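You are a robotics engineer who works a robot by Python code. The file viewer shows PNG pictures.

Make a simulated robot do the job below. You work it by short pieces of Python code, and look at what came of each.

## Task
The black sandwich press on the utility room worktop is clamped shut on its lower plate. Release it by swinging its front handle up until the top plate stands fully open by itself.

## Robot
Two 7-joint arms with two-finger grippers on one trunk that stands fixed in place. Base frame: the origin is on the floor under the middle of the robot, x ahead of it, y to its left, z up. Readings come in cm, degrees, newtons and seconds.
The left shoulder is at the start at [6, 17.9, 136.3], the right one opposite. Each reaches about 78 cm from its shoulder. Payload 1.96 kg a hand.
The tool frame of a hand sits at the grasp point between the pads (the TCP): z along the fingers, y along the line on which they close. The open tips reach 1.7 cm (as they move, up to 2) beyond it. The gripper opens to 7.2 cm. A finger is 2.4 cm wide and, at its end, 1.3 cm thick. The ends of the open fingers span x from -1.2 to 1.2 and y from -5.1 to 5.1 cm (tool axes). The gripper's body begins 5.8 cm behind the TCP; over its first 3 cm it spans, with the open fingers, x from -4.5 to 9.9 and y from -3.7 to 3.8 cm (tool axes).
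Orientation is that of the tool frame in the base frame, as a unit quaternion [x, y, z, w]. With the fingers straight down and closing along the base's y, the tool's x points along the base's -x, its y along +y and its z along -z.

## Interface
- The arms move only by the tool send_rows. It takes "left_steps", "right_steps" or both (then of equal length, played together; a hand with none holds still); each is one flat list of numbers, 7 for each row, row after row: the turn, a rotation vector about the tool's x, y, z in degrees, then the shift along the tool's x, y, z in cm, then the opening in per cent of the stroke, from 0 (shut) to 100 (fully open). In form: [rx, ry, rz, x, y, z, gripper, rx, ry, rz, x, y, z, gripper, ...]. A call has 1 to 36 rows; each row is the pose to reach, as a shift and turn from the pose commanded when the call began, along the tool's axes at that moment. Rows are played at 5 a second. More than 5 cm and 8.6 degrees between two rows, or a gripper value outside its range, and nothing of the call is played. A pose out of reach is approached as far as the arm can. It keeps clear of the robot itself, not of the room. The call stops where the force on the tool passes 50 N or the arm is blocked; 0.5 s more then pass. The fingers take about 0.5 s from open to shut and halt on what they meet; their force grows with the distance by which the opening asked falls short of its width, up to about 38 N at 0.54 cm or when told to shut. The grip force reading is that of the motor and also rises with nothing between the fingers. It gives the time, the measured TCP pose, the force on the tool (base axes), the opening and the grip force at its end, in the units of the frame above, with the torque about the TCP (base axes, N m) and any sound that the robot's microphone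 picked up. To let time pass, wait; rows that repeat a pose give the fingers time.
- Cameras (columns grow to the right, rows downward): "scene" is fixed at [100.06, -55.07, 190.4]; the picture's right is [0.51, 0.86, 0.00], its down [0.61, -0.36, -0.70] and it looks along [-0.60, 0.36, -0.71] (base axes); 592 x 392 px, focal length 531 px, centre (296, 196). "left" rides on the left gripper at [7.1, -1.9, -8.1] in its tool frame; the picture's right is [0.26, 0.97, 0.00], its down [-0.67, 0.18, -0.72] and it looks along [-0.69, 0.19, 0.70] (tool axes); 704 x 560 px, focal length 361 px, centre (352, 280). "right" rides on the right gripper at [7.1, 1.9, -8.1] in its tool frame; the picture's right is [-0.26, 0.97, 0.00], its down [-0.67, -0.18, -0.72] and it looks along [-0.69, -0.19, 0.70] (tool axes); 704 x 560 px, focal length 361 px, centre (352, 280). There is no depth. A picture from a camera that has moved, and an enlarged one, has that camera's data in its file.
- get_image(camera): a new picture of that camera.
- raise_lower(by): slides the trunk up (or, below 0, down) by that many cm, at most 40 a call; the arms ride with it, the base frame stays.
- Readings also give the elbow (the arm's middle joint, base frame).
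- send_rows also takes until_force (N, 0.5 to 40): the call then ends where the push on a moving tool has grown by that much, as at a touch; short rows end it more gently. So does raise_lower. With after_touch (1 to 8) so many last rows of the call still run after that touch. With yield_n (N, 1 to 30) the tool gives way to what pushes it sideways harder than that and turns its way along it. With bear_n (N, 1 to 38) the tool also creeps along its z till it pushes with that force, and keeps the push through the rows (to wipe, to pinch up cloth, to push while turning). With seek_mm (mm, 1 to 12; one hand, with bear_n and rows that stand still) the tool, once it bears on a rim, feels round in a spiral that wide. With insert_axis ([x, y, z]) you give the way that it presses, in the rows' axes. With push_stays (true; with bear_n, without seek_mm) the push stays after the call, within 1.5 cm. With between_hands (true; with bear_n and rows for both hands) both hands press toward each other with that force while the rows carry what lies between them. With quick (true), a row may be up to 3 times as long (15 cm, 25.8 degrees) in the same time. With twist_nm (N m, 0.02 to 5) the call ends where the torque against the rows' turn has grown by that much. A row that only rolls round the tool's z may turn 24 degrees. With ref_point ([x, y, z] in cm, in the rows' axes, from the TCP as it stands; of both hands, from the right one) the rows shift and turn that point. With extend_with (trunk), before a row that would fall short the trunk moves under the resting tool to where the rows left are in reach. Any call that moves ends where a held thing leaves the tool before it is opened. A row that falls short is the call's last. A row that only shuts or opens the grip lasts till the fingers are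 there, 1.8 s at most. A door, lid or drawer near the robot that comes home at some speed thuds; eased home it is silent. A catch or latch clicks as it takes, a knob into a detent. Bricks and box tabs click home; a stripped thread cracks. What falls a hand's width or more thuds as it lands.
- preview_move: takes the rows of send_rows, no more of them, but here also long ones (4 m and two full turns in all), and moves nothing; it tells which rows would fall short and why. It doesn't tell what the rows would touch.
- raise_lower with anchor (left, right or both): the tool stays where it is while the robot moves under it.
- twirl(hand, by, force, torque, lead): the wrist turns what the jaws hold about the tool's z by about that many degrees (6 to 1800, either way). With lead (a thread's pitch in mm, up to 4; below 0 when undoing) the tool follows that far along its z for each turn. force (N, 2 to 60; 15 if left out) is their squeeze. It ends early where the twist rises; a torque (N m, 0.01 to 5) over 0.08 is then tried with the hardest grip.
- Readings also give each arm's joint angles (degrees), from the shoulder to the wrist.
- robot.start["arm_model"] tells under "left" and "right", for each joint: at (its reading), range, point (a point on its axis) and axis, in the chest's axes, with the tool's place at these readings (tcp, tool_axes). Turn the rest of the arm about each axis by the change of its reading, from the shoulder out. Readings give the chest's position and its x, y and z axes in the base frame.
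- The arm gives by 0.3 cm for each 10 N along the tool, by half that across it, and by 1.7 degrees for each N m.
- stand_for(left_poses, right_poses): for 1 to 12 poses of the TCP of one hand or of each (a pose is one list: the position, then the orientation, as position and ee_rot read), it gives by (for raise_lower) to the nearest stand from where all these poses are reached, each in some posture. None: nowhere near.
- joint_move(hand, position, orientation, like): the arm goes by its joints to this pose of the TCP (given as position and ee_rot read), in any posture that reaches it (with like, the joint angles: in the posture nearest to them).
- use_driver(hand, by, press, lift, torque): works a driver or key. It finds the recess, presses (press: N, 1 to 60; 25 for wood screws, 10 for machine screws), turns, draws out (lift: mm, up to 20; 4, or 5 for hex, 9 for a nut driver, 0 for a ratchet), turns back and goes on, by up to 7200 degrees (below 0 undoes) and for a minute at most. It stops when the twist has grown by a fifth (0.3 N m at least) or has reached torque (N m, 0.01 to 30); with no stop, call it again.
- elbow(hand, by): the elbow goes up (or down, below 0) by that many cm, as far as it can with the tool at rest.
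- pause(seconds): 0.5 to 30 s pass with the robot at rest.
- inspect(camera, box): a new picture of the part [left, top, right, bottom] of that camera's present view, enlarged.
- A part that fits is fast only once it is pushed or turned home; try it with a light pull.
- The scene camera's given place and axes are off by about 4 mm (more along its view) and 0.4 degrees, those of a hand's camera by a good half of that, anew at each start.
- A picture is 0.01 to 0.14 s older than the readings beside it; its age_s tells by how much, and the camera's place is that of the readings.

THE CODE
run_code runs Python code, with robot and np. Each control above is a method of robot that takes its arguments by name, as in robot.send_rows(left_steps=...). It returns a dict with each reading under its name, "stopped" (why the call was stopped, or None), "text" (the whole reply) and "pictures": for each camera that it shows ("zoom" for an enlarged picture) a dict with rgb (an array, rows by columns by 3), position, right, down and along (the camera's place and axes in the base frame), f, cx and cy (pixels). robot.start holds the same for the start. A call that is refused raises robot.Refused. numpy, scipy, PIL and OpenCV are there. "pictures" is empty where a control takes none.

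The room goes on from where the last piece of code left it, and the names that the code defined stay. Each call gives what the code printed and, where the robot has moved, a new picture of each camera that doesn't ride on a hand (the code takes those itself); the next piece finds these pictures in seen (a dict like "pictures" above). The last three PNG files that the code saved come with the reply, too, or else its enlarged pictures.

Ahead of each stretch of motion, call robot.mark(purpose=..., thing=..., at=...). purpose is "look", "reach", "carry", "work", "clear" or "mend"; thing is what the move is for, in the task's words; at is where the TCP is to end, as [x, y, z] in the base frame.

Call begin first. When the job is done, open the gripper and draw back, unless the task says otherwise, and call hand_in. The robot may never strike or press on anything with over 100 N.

Request:
begin()

```text
The code runs in /workdir/runs/start0.
time: 0.0
left_position: [54.08, 13.39, 147.73]
left_ee_rot: [0.0, 1.0, 0.001, -0.001]
left_contact_force: [0.5, 0.2, -0.5]
left_moment: [0.03, 0.03, 0.0]
left_opening: 7.2
left_grip_force: 0.0
left_joint angles: [17.9, 42.4, 57.2, 43.3, 143.8, -106.6, -160.9]
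left_elbow: [25.47, 21.17, 154.77]
right_position: [33.73, -53.37, 144.83]
right_ee_rot: [0.0, 1.0, 0.0, -0.001]
right_contact_force: [-0.6, -0.5, 0.0]
right_moment: [-0.04, 0.0, -0.01]
right_opening: 7.19
right_grip_force: 0.1
right_joint angles: [8.6, 44.6, -83.0, 67.2, -134.7, -101.3, 102.4]
right_elbow: [24.43, -24.13, 155.03]
trunk travel left (down, up): [-90.8, 8.2]
chest position: [0.21, 0.02, 136.19]
chest axes: [[1.0, -0.0004, -0.0021], [0.0004, 1.0, 0.0008], [0.0021, -0.0008, 1.0]]
at 0 s; pictures: scene
```

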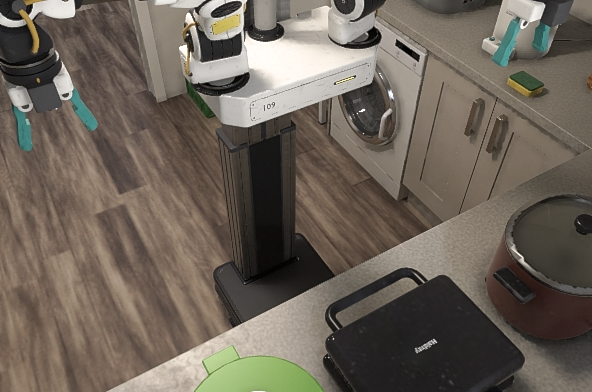

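```python
from PIL import Image
print(robot.start.keys())
print(robot.start['text'])
P={}
for c in ['scene','left','right']:
    r=robot.get_image(camera=c)
    p=r['pictures'][c]; P[c]=p
    Image.fromarray(p['rgb']).save(c+'0.png')
    print(c,{k:v for k,v in p.items() if k!='rgb'})
print(robot.start['arm_model'])
```

```text
dict_keys(['stopped', 'text', 'time', 'left_position', 'left_ee_rot', 'left_contact_force', 'left_moment', 'left_opening', 'left_grip_force', 'left_joint angles', 'left_elbow', 'right_position', 'right_ee_rot', 'right_contact_force', 'right_moment', 'right_opening', 'right_grip_force', 'right_joint angles', 'right_elbow', 'trunk travel left (down, up)', 'chest position', 'chest axes', 'pictures', 'arm_model'])
time: 0.0
left_position: [54.08, 13.39, 147.73]
left_ee_rot: [0.0, 1.0, 0.001, -0.001]
left_contact_force: [0.5, 0.2, -0.5]
left_moment: [0.03, 0.03, 0.0]
left_opening: 7.2
left_grip_force: 0.0
left_joint angles: [17.9, 42.4, 57.2, 43.3, 143.8, -106.6, -160.9]
left_elbow: [25.47, 21.17, 154.77]
right_position: [33.73, -53.37, 144.83]
right_ee_rot: [0.0, 1.0, 0.0, -0.001]
right_contact_force: [-0.6, -0.5, 0.0]
right_moment: [-0.04, 0.0, -0.01]
right_opening: 7.19
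right_grip_force: 0.1
right_joint angles: [8.6, 44.6, -83.0, 67.2, -134.7, -101.3, 102.4]
right_elbow: [24.43, -24.13, 155.03]
trunk travel left (down, up): [-90.8, 8.2]
chest position: [0.21, 0.02, 136.19]
chest axes: [[1.0, -0.0004, -0.0021], [0.0004, 1.0, 0.0008], [0.0021, -0.0008, 1.0]]
scene {'position': array([100.06, -55.07, 190.4 ]), 'right': array([0.5105, 0.8599, 0.    ]), 'down': array([ 0.6136, -0.3643, -0.7006]), 'along': array([-0.6024,  0.3576, -0.7136]), 'f': 531.3, 'cx': 296.0, 'cy': 196.0, 'age_s': 0.099}
left {'position': array([ 46.96,  11.28, 155.77]), 'right': array([-2.625e-01,  9.649e-01, -7.000e-04]), 'down': array([0.6751, 0.1841, 0.7144]), 'along': array([ 0.6894,  0.187 , -0.6997]), 'f': 360.7, 'cx': 352.0, 'cy': 280.0, 'age_s': 0.035}
right {'position': array([ 26.68, -51.28, 153.03]), 'right': array([ 2.628e-01,  9.648e-01, -4.000e-04]), 'down': array([ 0.6746, -0.1833,  0.7151]), 'along': array([ 0.6898, -0.1882, -0.699 ]), 'f': 360.7, 'cx': 352.0, 'cy': 280.0, 'age_s': 0.038}
{'left': {'at': [17.9, 42.37, 57.15, 43.33, 143.76, -106.6, -160.92], 'range': [[-129.0, 129.0], [-18.0, 155.0], [-147.0, 147.0], [2.0, 147.0], [-164.0, 164.0], [-115.0, 55.0], [-172.0, 172.0]], 'point': [[5.73, 17.96, -9.96], [5.71, 17.97, 0.04], [10.89, 19.65, 6.03], [25.19, 21.23, 18.76], [34.16, 20.29, 24.32], [53.42, 13.62, 30.47], [53.44, 13.62, 23.47]], 'axis': [[-0.0021, 0.0008, 1.0], [-0.3073, 0.9516, -0.0014], [-0.6397, -0.2077, -0.7401], [0.4252, 0.7065, -0.5658], [-0.9047, 0.3132, -0.2888], [-0.327, -0.945, -0.0003], [-0.0031, 0.0008, 1.0]], 'slides': [False, False, False, False, False, False, False], 'tcp': [53.48, 13.61, 11.67], 'tool_axes': [[-1.0, 0.0001, -0.0031], [0.0001, 1.0, -0.0008], [0.0031, -0.0008, -1.0]]}, 'right': {'at': [8.59, 44.58, -82.98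, 67.18, -134.65, -101.31, 102.44], 'range': [[-129.0, 129.0], [-18.0, 155.0], [-147.0, 147.0], [2.0, 147.0], [-164.0, 164.0], [-115.0, 55.0], [-172.0, 172.0]], 'point': [[5.73, -17.75, -9.93], [5.71, -17.74, 0.07], [11.32, -18.59, 5.85], [24.19, -23.99, 19.04], [28.6, -32.58, 23.42], [33.1, -52.95, 27.64], [33.12, -52.97, 20.64]], 'axis': [[0.0021, -0.0008, -1.0], [0.1493, 0.9888, -0.0005], [0.6926, -0.1042, 0.7138], [0.7187, 0.0147, -0.6952], [0.2115, -0.957, 0.1984], [-0.9763, -0.2164, -0.003], [0.0034, -0.0016, -1.0]], 'slides': [False, False, False, False, False, False, False], 'tcp': [33.16, -52.98, 8.84], 'tool_axes': [[-1.0, -0.001, -0.0034], [-0.001, 1.0, -0.0016], [0.0034, -0.0016, -1.0]]}}
at 0 s; pictures: scene0.png, left0.png, right0.png
```

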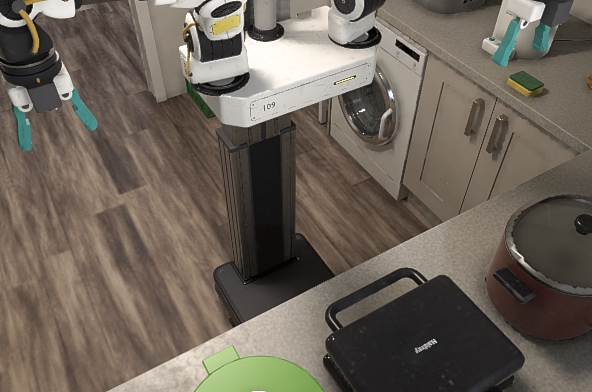

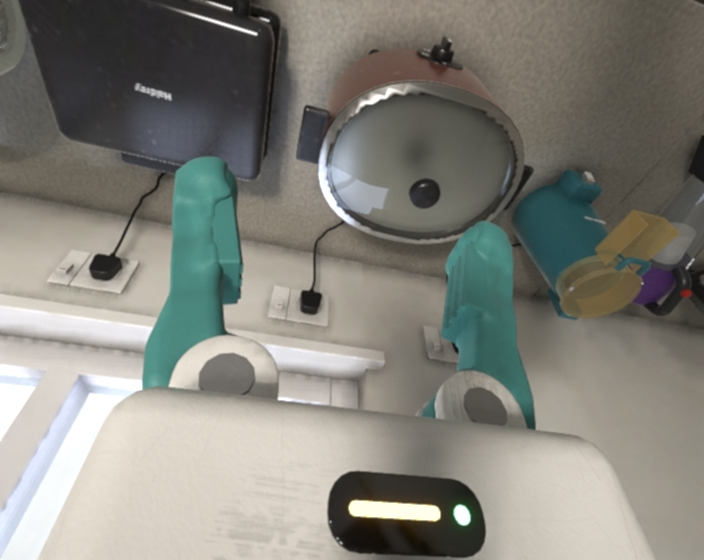

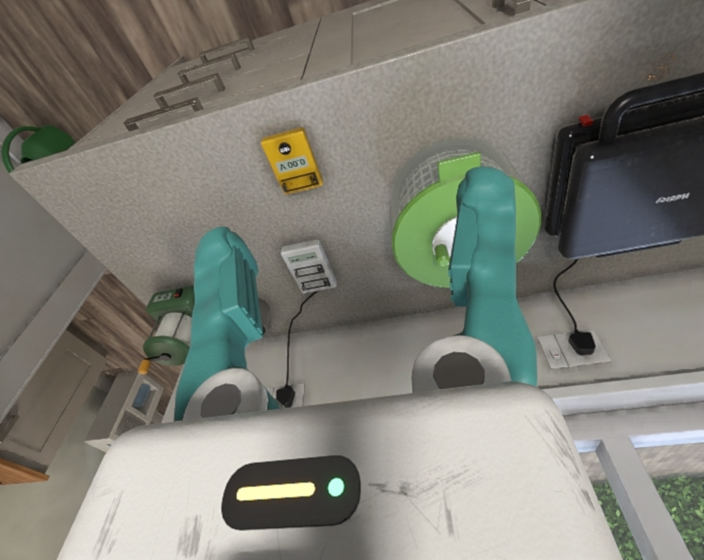

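```python
Z={}
for c,b in [('scene',[310,250,540,392]),('left',[0,0,300,200]),('right',[530,50,704,280])]:
    r=robot.inspect(camera=c,box=b)
    p=r['pictures']['zoom']; Z[c]=p
    Image.fromarray(p['rgb']).save(c+'z.png')
    print(c,p['rgb'].shape,{k:v for k,v in p.items() if k!='rgb'})
```

```text
scene (392, 592, 3) {'position': array([100.06, -55.07, 190.4 ]), 'right': array([0.5105, 0.8599, 0.    ]), 'down': array([ 0.6136, -0.3643, -0.7006]), 'along': array([-0.6024,  0.3576, -0.7136]), 'f': 1367.5, 'cx': -36.0, 'cy': -112.5, 'age_s': 0.099}
left (560, 704, 3) {'position': array([ 46.96,  11.28, 155.77]), 'right': array([-2.625e-01,  9.649e-01, -7.000e-04]), 'down': array([0.6751, 0.1841, 0.7144]), 'along': array([ 0.6894,  0.187 , -0.6997]), 'f': 846.5, 'cx': 826.0, 'cy': 657.1, 'age_s': 0.035}
right (560, 704, 3) {'position': array([ 26.68, -51.28, 153.03]), 'right': array([ 2.628e-01,  9.648e-01, -4.000e-04]), 'down': array([ 0.6746, -0.1833,  0.7151]), 'along': array([ 0.6898, -0.1882, -0.699 ]), 'f': 878.3, 'cx': -153.0, 'cy': 560.0, 'age_s': 0.038}
at 0 s; pictures: scenez.png, leftz.png, rightz.png
```

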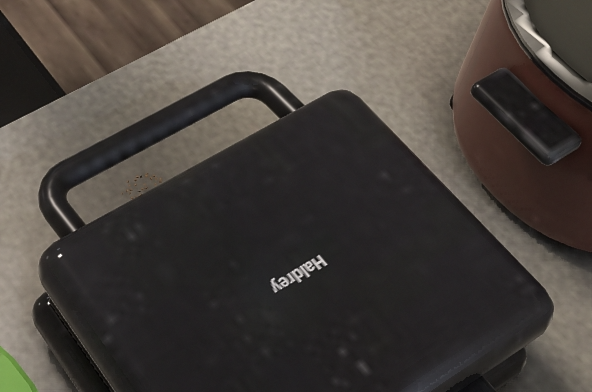

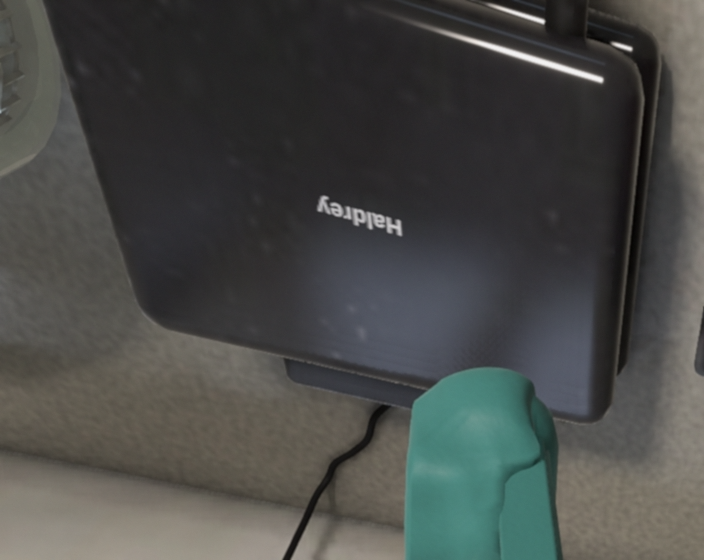

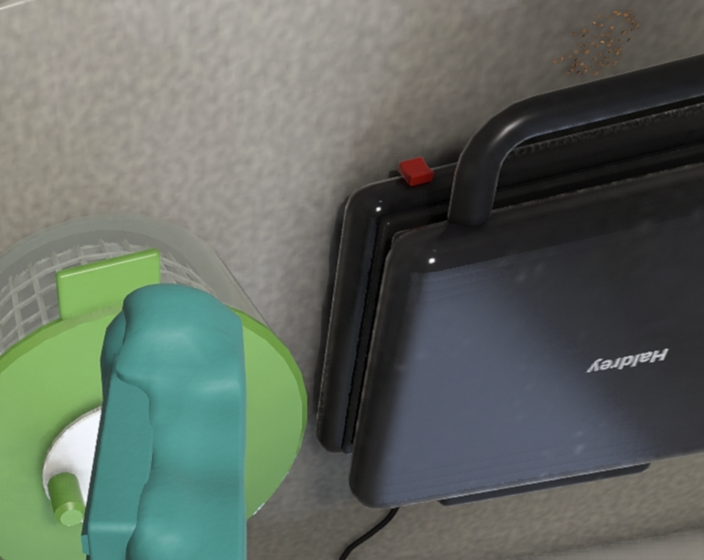

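```python
def ray(p,u,v):
    d=np.array(p['along'])+np.array(p['right'])*(u-p['cx'])/p['f']+np.array(p['down'])*(v-p['cy'])/p['f']
    return np.array(p['position'],float),d/np.linalg.norm(d)
def tri(*obs):
    A=np.zeros((3,3));b=np.zeros(3);rs=[ray(*o) for o in obs]
    for o,d in rs:
        M=np.eye(3)-np.outer(d,d);A+=M;b+=M@o
    x=np.linalg.solve(A,b)
    return x,[float(np.linalg.norm(np.cross(x-o,d))) for o,d in rs]
def onz(p,u,v,z):
    o,d=ray(p,u,v);return o+d*(z-o[2])/d[2]
def proj(p,X):
    d=np.array(X)-p['position'];z=d@p['along']
    return np.stack([p['cx']+p['f']*(d@p['right'])/z,p['cy']+p['f']*(d@p['down'])/z],-1)
np.set_printoptions(precision=2,suppress=True)
S,L,R=Z['scene'],Z['left'],Z['right']
print('H',tri((S,324,260),(L,401,228),(R,666,355)))
print('y',tri((S,273,287),(L,319,206),(R,589,365)))
print('handle root right',tri((S,72,232),(R,468,222)))
print('handle root left',tri((S,291,111),(L,566,36)))
Z2={}
for n,c,b in [('a','scene',[315,260,435,340]),('b','right',[590,60,704,150]),('c','scene',[440,320,550,392])]:
    r=robot.inspect(camera=c,box=b)
    p=r['pictures']['zoom']; Z2[n]=p
    im=(255*(p['rgb']/255.)**0.6).astype(np.uint8)
    Image.fromarray(im).save(n+'z.png')
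    print(c,p['rgb'].shape,{k:v for k,v in p.items() if k!='rgb'})
```

```text
H (array([ 70.98,  -8.18, 103.23]), [0.16460340871594026, 0.29117320953150694, 0.30038930644993816])
y (array([ 70.79, -12.62, 103.16]), [0.11349161192293188, 0.11589028136923876, 0.14721451280023395])
handle root right (array([ 59.28, -21.56, 101.44]), [0.14667601542750233, 0.1466760154275038])
handle root left (array([ 59.07,  -0.05, 100.4 ]), [0.41829190100153074, 0.4182919010015286])
scene (392, 592, 3) {'position': array([100.06, -55.07, 190.4 ]), 'right': array([0.51, 0.86, 0.  ]), 'down': array([ 0.61, -0.36, -0.7 ]), 'along': array([-0.6 ,  0.36, -0.71]), 'f': 2603.4, 'cx': -91.1, 'cy': -313.6, 'age_s': 0.099}
right (560, 704, 3) {'position': array([ 26.68, -51.28, 153.03]), 'right': array([ 0.26,  0.96, -0.  ]), 'down': array([ 0.67, -0.18,  0.72]), 'along': array([ 0.69, -0.19, -0.7 ]), 'f': 2227.7, 'cx': -1469.8, 'cy': 1360.7, 'age_s': 0.038}
scene (392, 592, 3) {'position': array([100.06, -55.07, 190.4 ]), 'right': array([0.51, 0.86, 0.  ]), 'down': array([ 0.61, -0.36, -0.7 ]), 'along': array([-0.6 ,  0.36, -0.71]), 'f': 2859.4, 'cx': -775.0, 'cy': -662.8, 'age_s': 0.099}
at 0 s; pictures: az.png, bz.png, cz.png
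```

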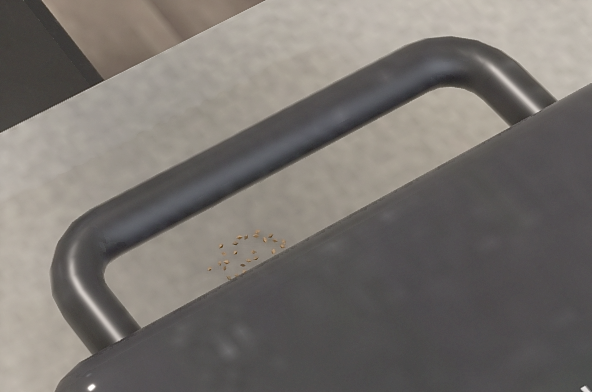

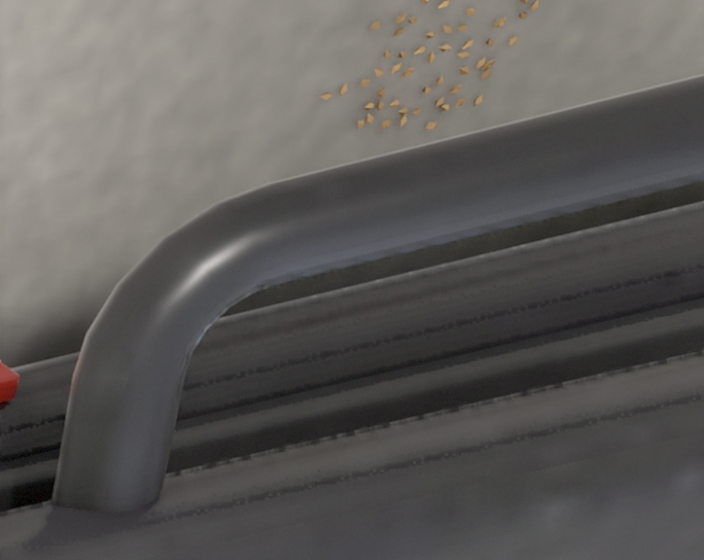

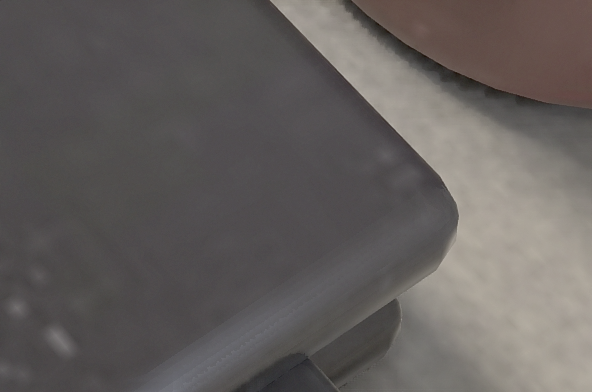

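```python
A,B,C=Z2['a'],Z2['b'],Z2['c']
print('crumb',tri((A,210,269),(B,327,96)))
def plane(p,a,b):
    o,d1=ray(p,*a);_,d2=ray(p,*b);n=np.cross(d1,d2);n/=np.linalg.norm(n);return n,n@o
def line_at_y(pl1,pl2,y):
    M=np.array([pl1[0],pl2[0],[0,1,0]]);return np.linalg.solve(M,[pl1[1],pl2[1],y])
import cv2
for nm,p,cols in [('A',A,[150,200,250,300,350,380]),('B',B,[330,400,500,600,690])]:
    g=cv2.GaussianBlur(p['rgb'].astype(float).mean(2),(0,0),1.0)
    for c in cols:
        d=np.gradient(g[:,c]); 
        idx=[i for i in range(1,len(d)-1) if abs(d[i])>2.5 and abs(d[i])>=abs(d[i-1]) and abs(d[i])>=abs(d[i+1])]
        print(nm,c,[(i,round(d[i],1)) for i in idx])
```

```text
crumb (array([ 54.79, -13.38,  93.15]), [0.25557114712087675, 0.2555711471208736])
A 150 [(57, np.float64(19.7)), (178, np.float64(-18.0)), (225, np.float64(-3.0)), (239, np.float64(17.6)), (323, np.float64(-19.7))]
A 200 [(32, np.float64(20.9)), (36, np.float64(-3.9)), (152, np.float64(-16.0)), (199, np.float64(-3.3)), (212, np.float64(18.3)), (296, np.float64(-20.0))]
A 250 [(7, np.float64(24.0)), (126, np.float64(-17.1)), (173, np.float64(-3.1)), (186, np.float64(18.2)), (260, np.float64(-5.4)), (262, np.float64(2.6)), (269, np.float64(-12.2))]
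A 300 [(52, np.float64(-3.5)), (100, np.float64(-20.3)), (146, np.float64(-3.4)), (159, np.float64(19.2)), (241, np.float64(-13.4))]
A 350 [(31, np.float64(-3.1)), (74, np.float64(-21.9)), (118, np.float64(-3.3)), (133, np.float64(21.8)), (214, np.float64(-15.7))]
A 380 [(22, np.float64(-2.8)), (58, np.float64(-23.0)), (102, np.float64(-3.0)), (105, np.float64(-2.7)), (117, np.float64(25.9)), (198, np.float64(-17.9))]
B 330 [(94, np.float64(4.6)), (97, np.float64(-3.4)), (166, np.float64(2.9)), (169, np.float64(-13.3)), (262, np.float64(-2.7)), (269, np.float64(-4.3)), (291, np.float64(10.2)), (295, np.float64(-4.9)), (395, np.float64(3.6)), (435, np.float64(3.4)), (441, np.float64(4.0)), (477, np.float64(-2.6)), (484, np.float64(2.5))]
B 400 [(22, np.float64(-3.6)), (27, np.float64(-3.2)), (30, np.float64(4.3)), (34, np.float64(4.1)), (53, np.float64(-10.4)), (57, np.float64(10.2)), (63, np.float64(4.2)), (67, np.float64(-2.9)), (105, np.float64(-3.6)), (109, np.float64(6.3)), (112, np.float64(-14.0)), (115, np.float64(3.2)), (120, np.float64(4.9)), (148, np.float64(4.9)), (152, np.float64(-14.0)), (245, np.float64(-2.9)), (252, np.float64(-4.0)), (274, np.float64(9.7)), (278, np.float64(-4.1)), (378, np.float64(3.1)), (419, np.float64(5.8)), (424, np.float64(3.9))]
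B 500 [(25, np.float64(-3.0)), (123, np.float64(4.0)), (127, np.float64(-12.8)), (221, np.float64(-2.8)), (228, np.float64(-3.6)), (250, np.float64(9.5)), (255, np.float64(-4.0)), (354, np.float64(3.4)), (396, np.float64(7.4))]
B 600 [(98, np.float64(4.3)), (101, np.float64(-13.4)), (204, np.float64(-3.9)), (225, np.float64(9.8)), (231, np.float64(-3.8)), (331, np.float64(3.8)), (373, np.float64(8.2))]
B 690 [(76, np.float64(3.5)), (79, np.float64(-14.3)), (175, np.float64(-2.7)), (184, np.float64(-3.4)), (204, np.float64(11.2)), (208, np.float64(-4.2)), (310, np.float64(4.1)), (352, np.float64(3.7)), (358, np.float64(4.0))]
at 0 s; pictures: none, as the robot has not moved
```

```python
pa=plane(A,(150,208.5),(380,87.5)); pb=plane(B,(330,219),(690,131.5))
for y in [-19,-10.5,-2]: print(line_at_y(pa,pb,y))
X=line_at_y(pa,pb,-10.5)
print('dia',60*np.cos(np.arctan(121/230))/A['f']*((X-A['position'])@A['along']), 102*np.cos(np.arctan(.243))/B['f']*((X-B['position'])@B['along']))
# lid edges
for z in [101.5,102.5,103.2]:
    print(z,'front edge',onz(A,150,323,z),onz(A,380,198,z), 'left edge',onz(S,370,108,z),onz(S,540,284,z))
    print('  back edge L',onz(L,170,331,z),onz(L,590,422,z),'R',onz(R,380,506,z),onz(R,700,455,z))
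# hinge block corners
print('hinge block',tri((L,289,380),(R,443,503)))
print('hinge block left',tri((C,303,354),(R,650,464)))
print('worktop edge',onz(P['scene'],110,391,93.1),onz(P['scene'],585,152,93.1),onz(P['right'],10,174,93.1),onz(P['right'],590,3,93.1))
print('wall',onz(P['left'],0,192,93.1),onz(P['left'],440,280,93.1),onz(P['right'],280,337,93.1),onz(P['right'],700,267,93.1))
print('red',onz(R,416,170,96))
for n,c,b in [('d','left',[40,100,200,220]),('e','right',[535,170,704,290]),('f','left',[190,0,330,200])]:
    r=robot.inspect(camera=c,box=b)
    p=r['pictures']['zoom']; Z2[n]=p
    im=(255*(p['rgb']/255.)**0.6).astype(np.uint8)
    Image.fromarray(im).save(n+'z.png')
```

```text
[ 54.34 -19.   100.02]
[ 54.38 -10.5  100.09]
[ 54.42  -2.   100.15]
dia 2.2008929296943136 2.155208900291128
101.5 front edge [ 59.36 -20.09 101.5 ] [ 59.39  -8.95 101.5 ] left edge [ 62.21   4.53 101.5 ] [ 79.75   4.49 101.5 ]
  back edge L [ 82.2 -23.9 101.5] [ 81.72   3.23 101.5 ] R [ 82.69 -22.95 101.5 ] [ 83.43  -0.68 101.5 ]
102.5 front edge [ 59.82 -20.49 102.5 ] [ 59.85  -9.47 102.5 ] left edge [ 62.64   3.86 102.5 ] [ 79.98   3.82 102.5 ]
  back edge L [ 81.55 -23.25 102.5 ] [ 81.08   3.38 102.5 ] R [ 81.6 -23.5 102.5] [ 82.33  -1.66 102.5 ]
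103.2 front edge [ 60.14 -20.76 103.2 ] [ 60.17  -9.83 103.2 ] left edge [ 62.94   3.39 103.2 ] [ 80.14   3.35 103.2 ]
  back edge L [ 81.1 -22.8 103.2] [ 80.63   3.49 103.2 ] R [ 80.84 -23.89 103.2 ] [ 81.56  -2.35 103.2 ]
hinge block (array([ 84.7 , -17.55, 100.44]), [0.08143052719688616, 0.08143052719688913])
hinge block left (array([ 82.54,  -4.63, 102.33]), [0.0727411704344321, 0.0727411704344259])
worktop edge [ 44.34 -62.8   93.1 ] [44.32 71.9  93.1 ] [  42.66 -120.47   93.1 ] [ 43.25 -23.    93.1 ]
wall [103.  -46.1  93.1] [102.96  49.1   93.1 ] [102.77 -93.19  93.1 ] [102.63  10.64  93.1 ]
red [ 58.12 -22.21  96.  ]
at 0 s; pictures: dz.png, ez.png, fz.png
```

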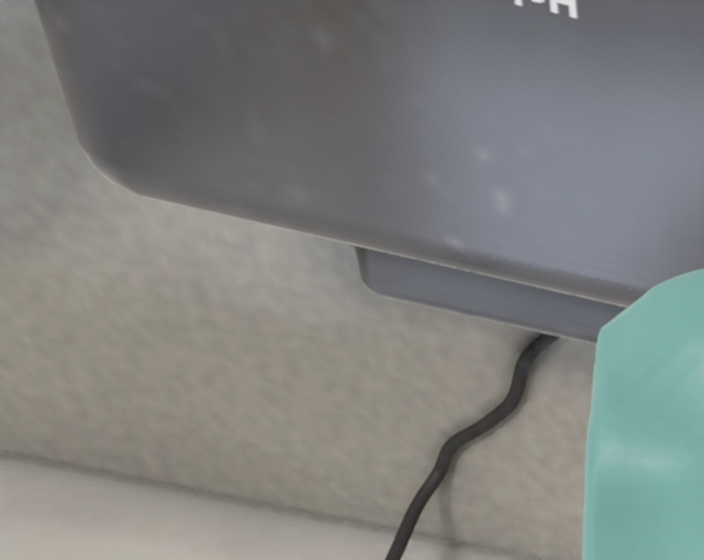

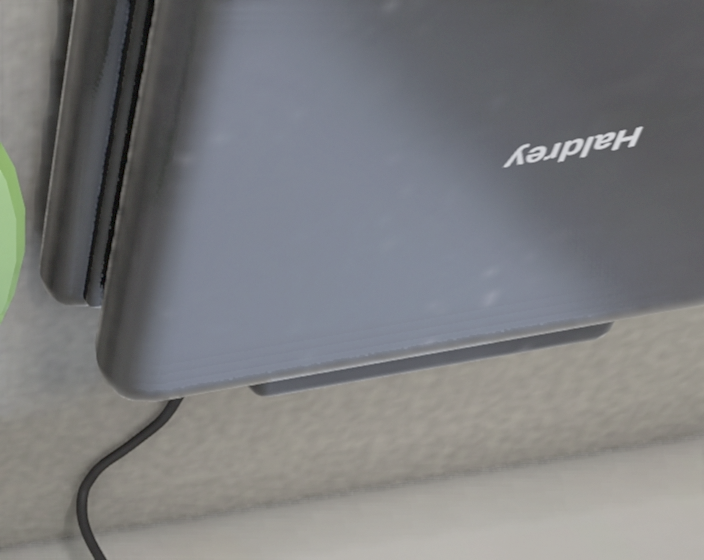

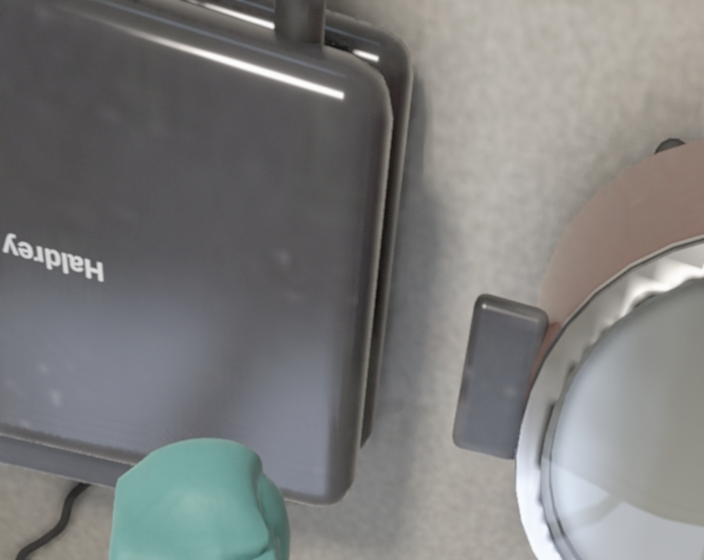

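```python
from scipy.spatial.transform import Rotation as Rot, Slerp
from scipy.optimize import least_squares
st=robot.start
def ori(pitch,side=1,yaw=0):
    # pitch>0: fingers point down ; side=+1: tool x along +y
    z=np.array([1.,0,0]);x=np.array([0,side,0.]);y=np.cross(z,x)
    return Rot.from_euler('z',yaw,degrees=True)*Rot.from_euler('y',pitch,degrees=True)*Rot.from_matrix(np.c_[x,y,z])
# pad geometry
p=P['right'];T0=np.array(st['right_position']);R0=Rot.from_quat(st['right_ee_rot'])
def totool(p,u,v,y,T,Rr):
    o,d=ray(p,u,v);o=Rr.inv().apply(o-T);d=Rr.inv().apply(d);return o+d*(y-o[1])/d[1]
for uv in [(233,250),(252,270),(236,310),(263,333),(220,228)]: print(uv,totool(p,*uv,-3.6,T0,R0))
for side in [1,-1]:
  for x in [80,82,83,84,85,86]:
    r=robot.stand_for(right_poses=[[55.4,-12,100.1,*ori(10,side).as_quat()],[x,-12,127,*ori(0,side).as_quat()]])
    print(side,x,r['text'])
```

```text
(233, 250) [ 0.71 -3.6   0.58]
(252, 270) [-0.51 -3.6   0.87]
(236, 310) [-0.27 -3.6  -1.12]
(263, 333) [-2.04 -3.6  -0.75]
(220, 228) [ 1.56 -3.6   0.67]
1 80 by: -10.0
1 82 by: None
1 83 by: None
1 84 by: None
1 85 by: None
1 86 by: None
-1 80 by: -10.0
-1 82 by: None
-1 83 by: None
-1 84 by: None
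-1 85 by: None
-1 86 by: None
at 0 s; pictures: scene
```

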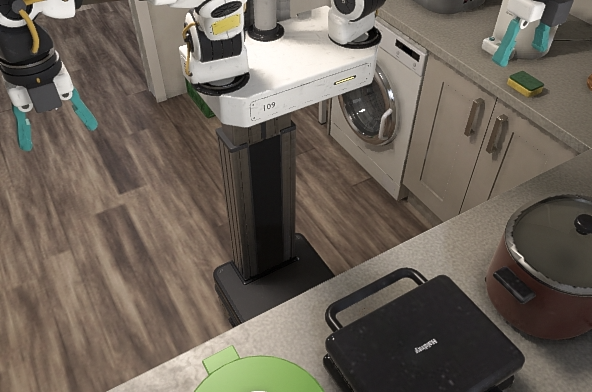

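```python
AM=st['arm_model']
def fk(q,hand='right',chest=None,axes=None):
    m=AM[hand];Rr=Rot.identity();t=np.zeros(3);pts=[]
    for i in range(7):
        a=np.array(m['axis'][i]);a/=np.linalg.norm(a);pt=np.array(m['point'][i])
        pts.append(Rr.apply(pt)+t)
        Ri=Rot.from_rotvec(a*np.radians(q[i]-m['at'][i]))
        t=t+Rr.apply(pt-Ri.apply(pt));Rr=Rr*Ri
    tcp=Rr.apply(m['tcp'])+t;Rt=Rr*Rot.from_matrix(np.array(m['tool_axes']).T)
    c=np.array(st['chest position'] if chest is None else chest);Rc=Rot.from_matrix(np.array(st['chest axes']).T)
    return Rc.apply(tcp)+c,Rc*Rt,Rc.apply(np.array(pts))+c
q0=np.array(st['right_joint angles'])
print(fk(q0)[0],fk(q0)[2])
pts=fk(q0)[2];print(np.linalg.norm(np.diff(np.r_[pts,[fk(q0)[0]]],axis=0),axis=1))
def ik(T,Rt,qs,hand='right',chest=None,w=0.003):
    rg=np.array(AM[hand]['range'])
    def f(q):
        p,Rr,_=fk(q,hand,chest);return np.r_[p-T,20*(Rr*Rt.inv()).as_rotvec(),w*(q-qs)]
    s=least_squares(f,np.clip(qs,rg[:,0]+.01,rg[:,1]-.01),bounds=(rg[:,0],rg[:,1]))
    return s.x,np.linalg.norm(s.fun[:6])
ch=np.array(st['chest position'])+[0,0,-9]
for x in [80,81,82,83,84]:
    q,e=ik(np.array([x,-12,127]),ori(0,1),np.array([0,80,-90,30,-90,0,0.]),chest=ch);print(x,q,e,fk(q,chest=ch)[0])
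def rows_from(T,Rr,poses):
    out=[]
    for p,Rp,g in poses:
        out+=list(np.degrees((Rr.inv()*Rp).as_rotvec()))+list(Rr.inv().apply(np.array(p)-T))+[g]
    return [float(v) for v in out]
for x in [80,81,82,83,84]:
    r=robot.preview_move(right_steps=rows_from(T0,R0,[([60,-20,130],ori(0,1),100),([x,-12,136],ori(0,1),100)]))
    print(x,r['text'])
```

```text
[ 33.33 -53.   144.91] [[  5.91 -17.72 126.23]
 [  5.91 -17.72 136.23]
 [ 11.54 -18.58 142.  ]
 [ 24.43 -24.   155.15]
 [ 28.85 -32.6  159.52]
 [ 33.34 -52.98 163.71]
 [ 33.33 -52.99 156.71]]
[10.    8.1  19.2  10.6  21.28  7.   11.8 ]
80 [ -21.88   67.63  -36.19   50.97 -164.     21.14  -71.7 ] 0.16193152774294184 [ 80.03 -11.96 126.99]
81 [ -22.84   73.24  -46.03   44.43 -164.     17.28  -61.57] 0.08535041715718983 [ 81.02 -11.98 126.99]
82 [ -22.32   80.14  -59.33   36.04 -164.     12.41  -47.55] 0.044295167610762624 [ 82.01 -11.99 126.99]
83 [  -8.37   92.13 -124.61    6.23 -121.67   -3.52  -23.72] 0.01932657352123092 [ 83.02 -12.   127.  ]
84 [ -12.54   89.79  -86.27   13.19 -143.44    1.06  -40.24] 0.8533913676889405 [ 83.15 -12.08 127.  ]
80 every row is in reach
81 every row is in reach
82 every row is in reach
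83 every row is in reach
84 right hand would fall short: row 2 (row 2: the arm is stretched; short by 0.8 cm and 0.0 degrees; no clear posture reaches the last pose from here; with extend_with the robot looks for a place from which the rows are in reach)
at 0 s; pictures: scene
```

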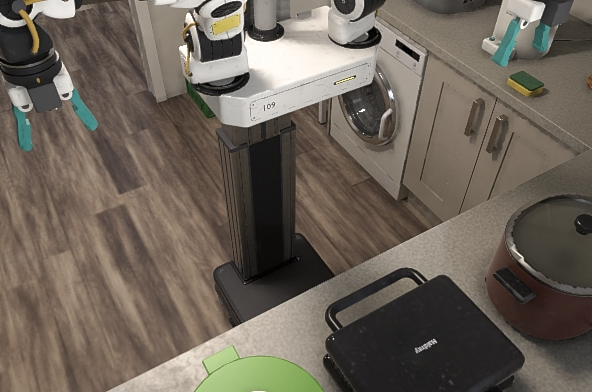

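```python
bar=np.array([54.4,-11.5,100.1]);H=np.array([83,-11.5,99.])
def arc(th,H=H,b=bar): return H+Rot.from_euler('y',th,degrees=True).apply(b-H)
pre=np.array([47.5,-11.5,101.3])
up=np.array([0,0,9.])
for side in [1,-1]:
    sl=Slerp([0,1],Rot.concatenate([R0,ori(10,side)]))
    poses=[(T0+(pre+up-T0)*s,sl(s),70) for s in np.linspace(0,1,17)[1:]]
    poses+=[(bar+up,ori(10,side),70)]
    poses+=[(arc(t)+up,ori(10*(1-t/87),side),30) for t in np.linspace(0,87,13)[1:]]
    r=robot.preview_move(right_steps=rows_from(T0,R0,poses));print(side,r['text'],[k for k in r.keys()], np.degrees((R0.inv()*ori(10,side)).magnitude()))
    q=q0.copy()
    for i,(p_,R_,g) in enumerate(poses):
        q,e=ik(p_,R_,q)
        if i%2==1 or i==len(poses)-1: print(i,p_-up,q.round(0),round(e,2),'elbow',(fk(q)[2][3]-up).round(0))
```

```text
1 every row is in reach ['stopped', 'text', 'every row is in reach', 'pictures'] 114.46648494006934
1 [ 35.45 -48.14 131.51] [  -3.   42.  -85.   84. -128.  -96.  111.] 0.0 elbow [ 24. -20. 147.]
3 [ 37.17 -42.9  127.2 ] [ -15.   40.  -86.  101. -120.  -89.  117.] 0.0 elbow [ 24. -17. 148.]
5 [ 38.89 -37.67 122.88] [ -25.   38.  -86.  116. -108.  -81.  120.] 0.0 elbow [ 23. -14. 148.]
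7 [ 40.61 -32.44 118.56] [-31.  36. -81. 130. -91. -73. 119.] 0.0 elbow [ 22. -12. 149.]
9 [ 42.34 -27.2  114.25] [-33.  37. -69. 140. -65. -70. 113.] 0.0 elbow [ 22. -11. 148.]
11 [ 44.06 -21.97 109.93] [-33.  45. -50. 144. -32. -75. 109.] 0.0 elbow [ 25.  -9. 145.]
13 [ 45.78 -16.73 105.62] [-33.  55. -30. 139.  -1. -81. 108.] 0.0 elbow [ 27.  -6. 140.]
15 [ 47.5 -11.5 101.3] [-33.  66. -14. 126.  24. -84. 106.] 0.0 elbow [ 28.  -4. 135.]
17 [ 54.77 -11.5  103.7 ] [-31.  63. -18. 116.  20. -73. 104.] 0.0 elbow [ 28.  -6. 137.]
19 [ 56.84 -11.5  110.62] [-32.  51. -21. 119.  17. -66. 102.] 0.0 elbow [ 26.  -7. 142.]
21 [ 60.59 -11.5  116.8 ] [-32.  43. -24. 115.  14. -57. 100.] 0.0 elbow [ 24.  -8. 145.]
23 [ 65.76 -11.5  121.84] [-30.  42. -25. 103.  12. -46.  99.] 0.0 elbow [ 24.  -9. 145.]
25 [ 72.03 -11.5  125.43] [-26.  48. -26.  85.  11. -36. 100.] 0.0 elbow [ 27.  -9. 143.]
27 [ 78.99 -11.5  127.34] [-19.  62. -26.  57.  14. -23.  99.] 0.0 elbow [ 30. -11. 137.]
28 [ 82.6  -11.5  127.62] [-14.  76. -31.  29.  28. -11.  93.] 0.01 elbow [ 32. -13. 131.]
-1 right hand would fall short: row 9, 10, 11, 12, 13, 14, 15, 16, 17 (row 9: joint 4 at its end (1 is at the shoulder); short by 0.5 cm and 1.0 degrees; another posture of the arm reaches the last pose; with extend_with the robot looks for a place from which the rows are in reach) ['stopped', 'text', 'right hand would fall short', 'pictures'] 114.46648494006934
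1 [ 35.45 -48.14 131.51] [ -17.   41.  -93.   94. -133.  -81.   93.] 0.0 elbow [ 24. -16. 148.]
3 [ 37.17 -42.9  127.2 ] [ -40.   41. -102.  115. -124.  -63.   81.] 0.0 elbow [ 21.  -9. 148.]
5 [ 38.89 -37.67 122.88] [ -58.   41. -104.  131. -108.  -45.   65.] 0.0 elbow [ 18.  -5. 148.]
7 [ 40.61 -32.44 118.56] [-67.  45. -97. 143. -74. -37.  36.] 0.0 elbow [ 16.  -2. 147.]
9 [ 42.34 -27.2  114.25] [-70.  62. -83. 147. -38. -45.  18.] 0.66 elbow [ 17.   4. 139.]
11 [ 44.06 -21.97 109.93] [-79.  81. -67. 147.  -5. -50.  10.] 0.0 elbow [ 14.   8. 130.]
13 [ 45.78 -16.73 105.62] [-88.  97. -56. 139.  22. -47.   1.] 0.0 elbow [ 10.   9. 122.]
15 [ 47.5 -11.5 101.3] [-96. 111. -50. 126.  45. -43. -13.] 0.0 elbow [  6.   7. 116.]
17 [ 54.77 -11.5  103.7 ] [-83. 110. -62. 116.  34. -42. -11.] 0.0 elbow [ 12.   6. 116.]
19 [ 56.84 -11.5  110.62] [-79. 102. -70. 119.  22. -43.  -8.] 0.0 elbow [ 14.   7. 120.]
21 [ 60.59 -11.5  116.8 ] [-73.  95. -78. 115.  11. -42.  -6.] 0.0 elbow [ 17.   7. 124.]
23 [ 65.76 -11.5  121.84] [-65.  90. -83. 103.   3. -39.  -6.] 0.0 elbow [ 21.   5. 127.]
25 [ 72.03 -11.5  125.43] [-53.  87. -85.  85.  -1. -31.  -5.] 0.0 elbow [ 25.   2. 129.]
27 [ 78.99 -11.5  127.34] [-37.  87. -85.  57.  -2. -20.  -4.] 0.0 elbow [ 30.  -4. 129.]
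28 [ 82.6  -11.5  127.62] [-21.  89. -86.  28.   0.  -7.  -4.] 0.01 elbow [ 32. -11. 128.]
at 0 s; pictures: scene
```

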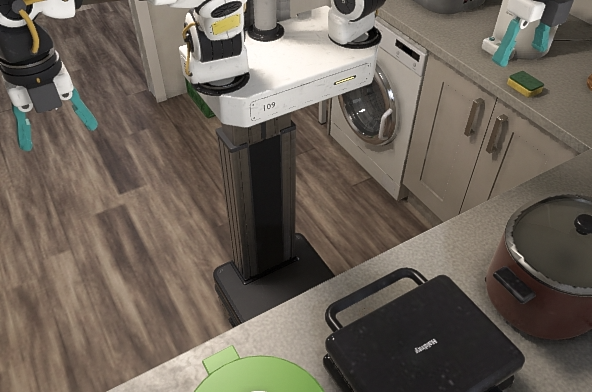

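```python
def show(r,h='right'):
    print('t',r['time'],'stop',r['stopped'],'pos',r[h+'_position'],'rot',r[h+'_ee_rot'],'F',r[h+'_contact_force'],'M',r[h+'_moment'],'open',r[h+'_opening'],'grip',r[h+'_grip_force'],'q',r[h+'_joint angles'],'chest',r.get('chest position'))
def snap(c,name,gamma=0.75):
    p=robot.get_image(camera=c)['pictures'][c]
    Image.fromarray((255*(p['rgb']/255.)**gamma).astype(np.uint8)).save(name+'.png');return p
def zoom(c,box,name,gamma=0.7):
    p=robot.inspect(camera=c,box=box)['pictures']['zoom']
    Image.fromarray((255*(p['rgb']/255.)**gamma).astype(np.uint8)).save(name+'.png');return p
Rg=ori(10,1)
pre=bar-Rg.apply([0,0,6.5])
robot.mark(purpose='reach',thing='front handle of the sandwich press',at=[float(v) for v in pre])
r=robot.raise_lower(by=-9);show(r)
T1=np.array(r['right_position']);R1=Rot.from_quat(r['right_ee_rot'])
sl=Slerp([0,1],Rot.concatenate([R1,Rg]))
u=np.linspace(0,1,23)[1:];s=3*u**2-2*u**3
poses=[(T1+(pre-T1)*k,sl(min(k,1)),100-25*k) for k in s]
rows=rows_from(T1,R1,poses)
pv=robot.preview_move(right_steps=rows);print(pv['text'])
if 'every row is in reach' in pv['text']:
    r=robot.send_rows(right_steps=rows);print(r['text'])
    Tc,Rc=pre.copy(),Rg
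    pr1=snap('right','r1');pl1=snap('left','l1')
```

```text
t 1.7 stop None pos [33.68, -53.27, 135.82] rot [0.0, 1.0, 0.001, -0.001] F [0.5, 0.0, 1.0] M [0.01, 0.03, 0.01] open 7.19 grip 0.1 q [8.7, 44.6, -83.0, 67.1, -134.6, -101.4, 102.4] chest [0.28, -0.08, 127.25]
every row is in reach
time: 7.4
left_position: [54.07, 13.48, 138.67]
left_ee_rot: [0.0, 1.0, 0.001, -0.001]
left_contact_force: [-0.4, 0.3, 0.3]
left_moment: [0.01, -0.04, 0.01]
left_opening: 7.2
left_grip_force: 0.1
left_joint angles: [17.8, 42.7, 57.8, 43.0, 143.1, -106.9, -160.8]
left_elbow: [25.82, 21.04, 145.79]
right_position: [48.01, -11.37, 101.24]
right_ee_rot: [0.539, 0.544, 0.455, 0.454]
right_contact_force: [-0.1, 0.1, 0.1]
right_moment: [0.0, 0.0, 0.01]
right_opening: 5.27
right_grip_force: 0.1
right_joint angles: [-32.0, 65.6, -12.9, 125.4, 23.3, -84.8, 104.8]
right_elbow: [28.4, -5.05, 135.15]
right joints allow a turn about the tool's z of: [180.0, -150.0]
trunk travel left (down, up): [-81.8, 17.2]
chest position: [0.23, 0.0, 127.32]
chest axes: [[1.0, 0.0, -0.0022], [0.0, 1.0, -0.0004], [0.0022, 0.0004, 1.0]]
at 7 s; pictures: scene, r1.png, l1.png
```

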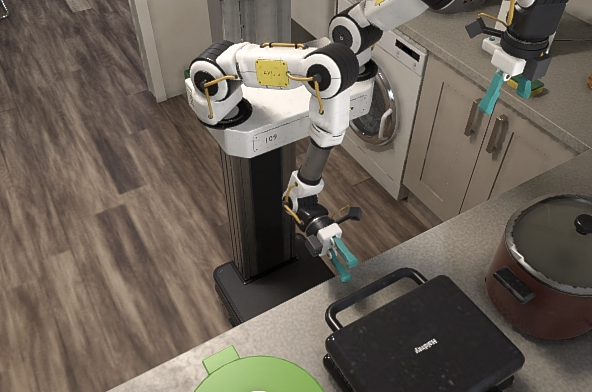

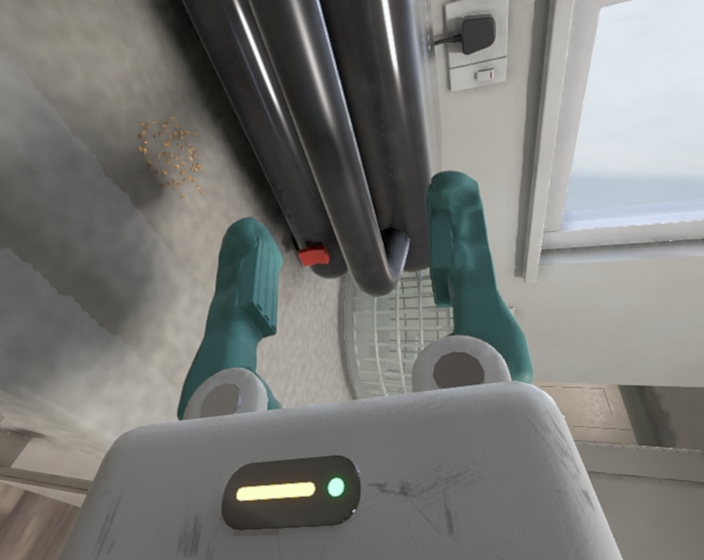

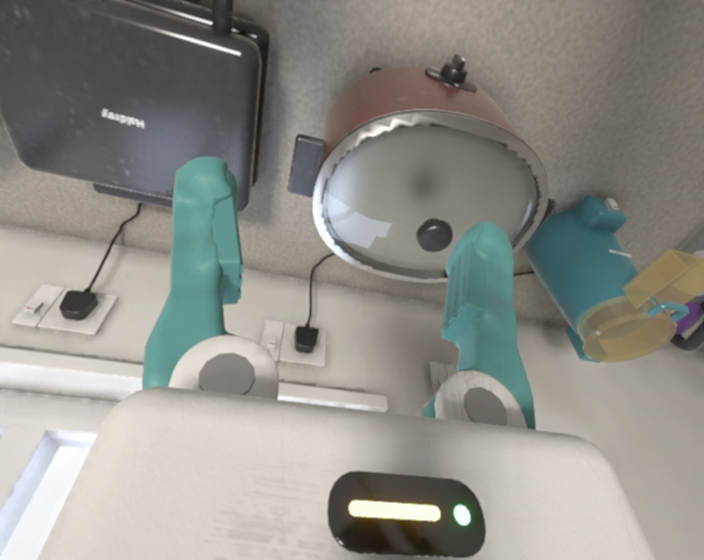

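```python
from PIL import ImageDraw
zr=zoom('right',[150,0,500,310],'r1z',0.6)
im=Image.open('r1z.png');d=ImageDraw.Draw(im)
for y in np.arange(-19,-4,1.5):
    for dz in [-1.1,0,1.1]:
        u,v=proj(zr,[54.4,y,100.1+dz]);d.ellipse([u-2,v-2,u+2,v+2],fill='yellow' if dz else 'red')
im.save('r1z.png')
print(zr['position'])
zs=zoom('scene',[290,200,440,330],'s1z')
```

```text
[ 40.32  -4.16 104.56]
at 7 s; pictures: r1z.png, s1z.png
```

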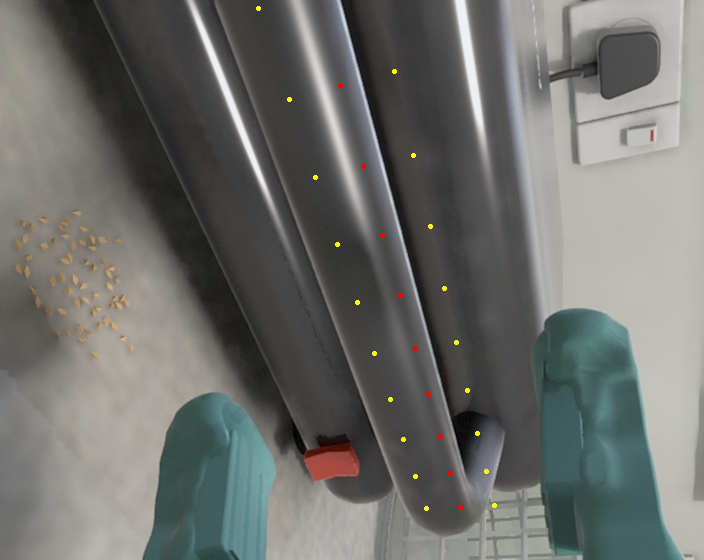

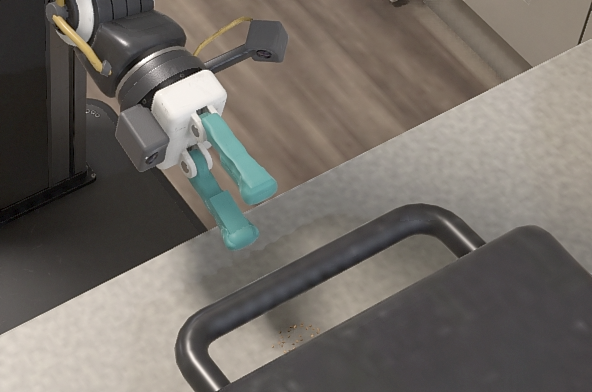

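```python
g=cv2.GaussianBlur(zr['rgb'].astype(float).mean(2),(0,0),1.0)
for row in [10,100,200,300,400]:
    d=np.gradient(g[row]);print(row,[(i,round(float(d[i]),1)) for i in range(180,480) if abs(d[i])>2.5 and abs(d[i])>=abs(d[i-1]) and abs(d[i])>=abs(d[i+1])])
pc=plane(zr,(278,0),(405.5,400))
for y in [-17,-11.5,-5]: print(line_at_y(pa,pc,y),line_at_y(pb,pc,y))
print('red',tri((zr,331,458),(R,416,171)))
print('crumb',tri((zr,131,348),(B,327,96)),tri((zr,131,348),(A,210,269)))
print('handle root',tri((zr,478,425),(B,108,500)))
print('logo',tri((pl1,144,126),(L,401,228)),tri((pl1,144,126),(R,666,355)))
```

```text
10 [(191, 33.8), (197, -31.1), (217, 12.4), (221, -5.8), (294, 11.8), (305, -11.2), (339, 26.2), (343, -48.7), (456, 37.6), (466, -39.0)]
100 [(226, 41.9), (233, -41.6), (250, 9.9), (254, -5.0), (321, 16.9), (331, -16.4), (352, 2.9), (356, 3.3), (363, 21.8), (366, -42.5), (471, 40.3)]
200 [(188, 5.1), (191, -3.0), (266, 23.8), (272, -26.2), (287, 10.9), (291, -6.9), (351, 12.1), (360, -11.3), (389, 25.8), (393, -47.0)]
300 [(191, -3.0), (198, -4.4), (236, 4.8), (239, -2.6), (325, 13.1), (328, -6.9), (384, 2.5), (408, 2.9), (416, 20.8), (419, -39.7)]
400 [(189, -15.5), (209, 2.6), (245, -2.9), (251, -3.1), (283, 8.6), (287, -2.5), (362, 18.8), (366, -8.1), (434, 3.7), (442, 11.9), (445, -27.0), (451, 3.0), (470, -2.7)]
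[ 54.1  -17.    99.54] [ 54.72 -17.    99.31]
[ 54.1  -11.5   99.53] [ 54.79 -11.5   99.28]
[54.1  -5.   99.52] [54.86 -5.   99.24]
red (array([ 59.53, -20.97,  93.58]), [0.0009836303491868477, 0.0009836303491859233])
crumb (array([ 55.69, -12.42,  91.04]), [0.08603465751803911, 0.08603465751804514]) (array([ 54.32, -12.21,  91.91]), [0.414873093763865, 0.4148730937638671])
handle root (array([ 60.19, -20.46,  99.9 ]), [0.0007112281474428778, 0.0007112281474392863])
logo (array([ 71.19,  -8.37, 102.19]), [0.09012273645712571, 0.09012273645712757]) (array([ 71.01,  -7.98, 103.21]), [0.28969368949150903, 0.28969368949152113])
at 7 s; pictures: none, as the robot has not moved
```

```python
bar=np.array([54.5,-11.5,99.4])
G=bar+Rg.apply([0,0,0.4])
robot.mark(purpose='reach',thing='front handle of the sandwich press',at=[float(v) for v in G])
u=np.linspace(0,1,7)[1:];s=3*u**2-2*u**3
poses=[(Tc+(G-Tc)*k,Rg,75) for k in s]+[(G,Rg,45),(G,Rg,26),(G,Rg,26)]
r=robot.send_rows(right_steps=rows_from(Tc,Rc,poses));show(r)
Tc=G.copy()
pr2=snap('right','r2');zs2=zoom('scene',[300,230,450,340],'s2z')
```

```text
t 10.3 stop None pos [54.92, -11.28, 99.23] rot [0.541, 0.543, 0.451, 0.457] F [-0.9, -0.1, 0.1] M [0.04, 0.0, 0.01] open 1.89 grip 0.1 q [-27.9, 70.4, -14.2, 109.7, 20.6, -74.7, 102.1] chest [0.26, 0.0, 127.32]
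at 10 s; pictures: scene, r2.png, s2z.png
```

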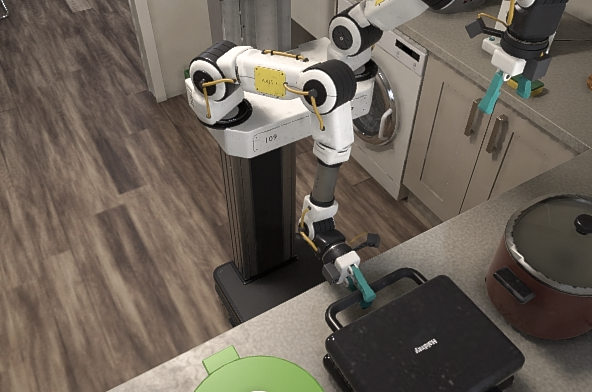

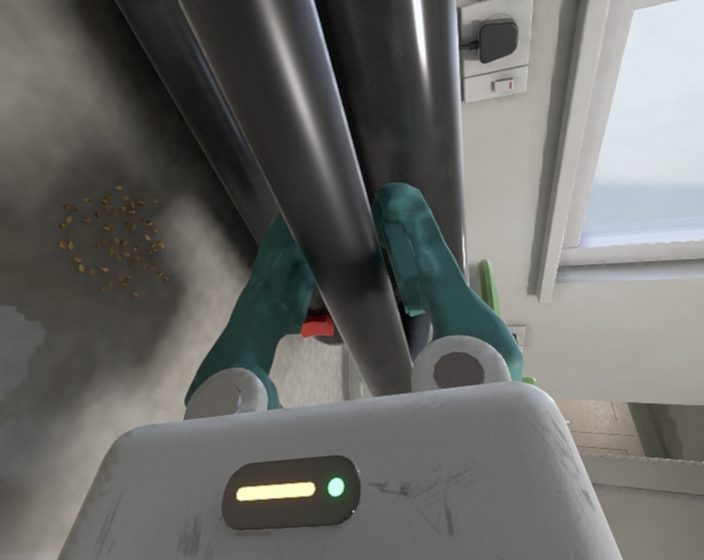

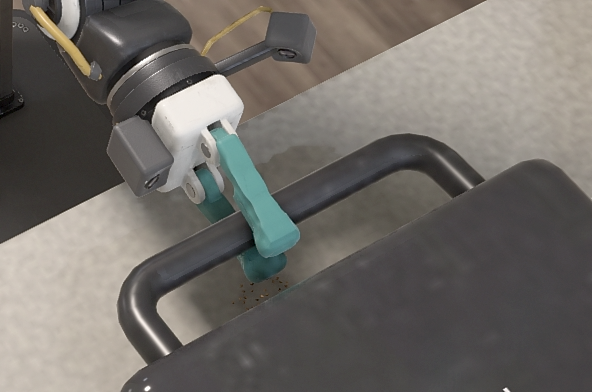

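```python
zr2=zoom('right',[230,150,480,370],'r2z',0.5)
def edges(p,row,lo,hi,th=2.5):
    g=cv2.GaussianBlur(p['rgb'].astype(float).mean(2),(0,0),1.0);d=np.gradient(g[row])
    return [(i,round(float(d[i]),1)) for i in range(lo,hi) if abs(d[i])>th and abs(d[i])>=abs(d[i-1]) and abs(d[i])>=abs(d[i+1])]
for row in [10,100,170,360]: print(row,edges(pr2,row,160,430,1.5))
```

```text
10 [(182, 10.6), (185, -7.6), (264, 7.7), (275, -6.9), (288, -1.5), (296, 2.0), (312, 20.9), (316, -45.8), (346, 1.6), (413, 45.7), (422, -43.9)]
100 [(173, 4.1), (176, -2.0), (219, 6.6), (223, -4.8), (226, 5.1), (229, -5.1), (295, 14.4), (305, -13.8), (337, 18.5), (341, -42.0), (351, 1.7), (406, 1.5), (424, 4.9)]
170 [(214, 4.5), (217, -2.7), (246, 2.4), (259, 3.9), (263, -5.8), (320, 5.6), (330, -5.2), (356, 21.6), (360, -42.5), (368, 2.6), (388, -1.9)]
360 [(162, 1.6), (172, 2.3), (177, 2.1), (183, 1.7), (193, 2.0), (203, -27.4), (273, 29.2), (277, -3.0), (281, 2.8), (293, 2.2), (303, 1.6), (310, 1.8), (313, -1.7), (316, 1.9), (324, 1.9), (327, -1.5), (329, 2.8), (341, -13.4), (348, 5.5), (352, 2.0), (355, -9.8), (409, 12.8), (412, -9.1), (415, 6.9)]
at 10 s; pictures: r2z.png
```

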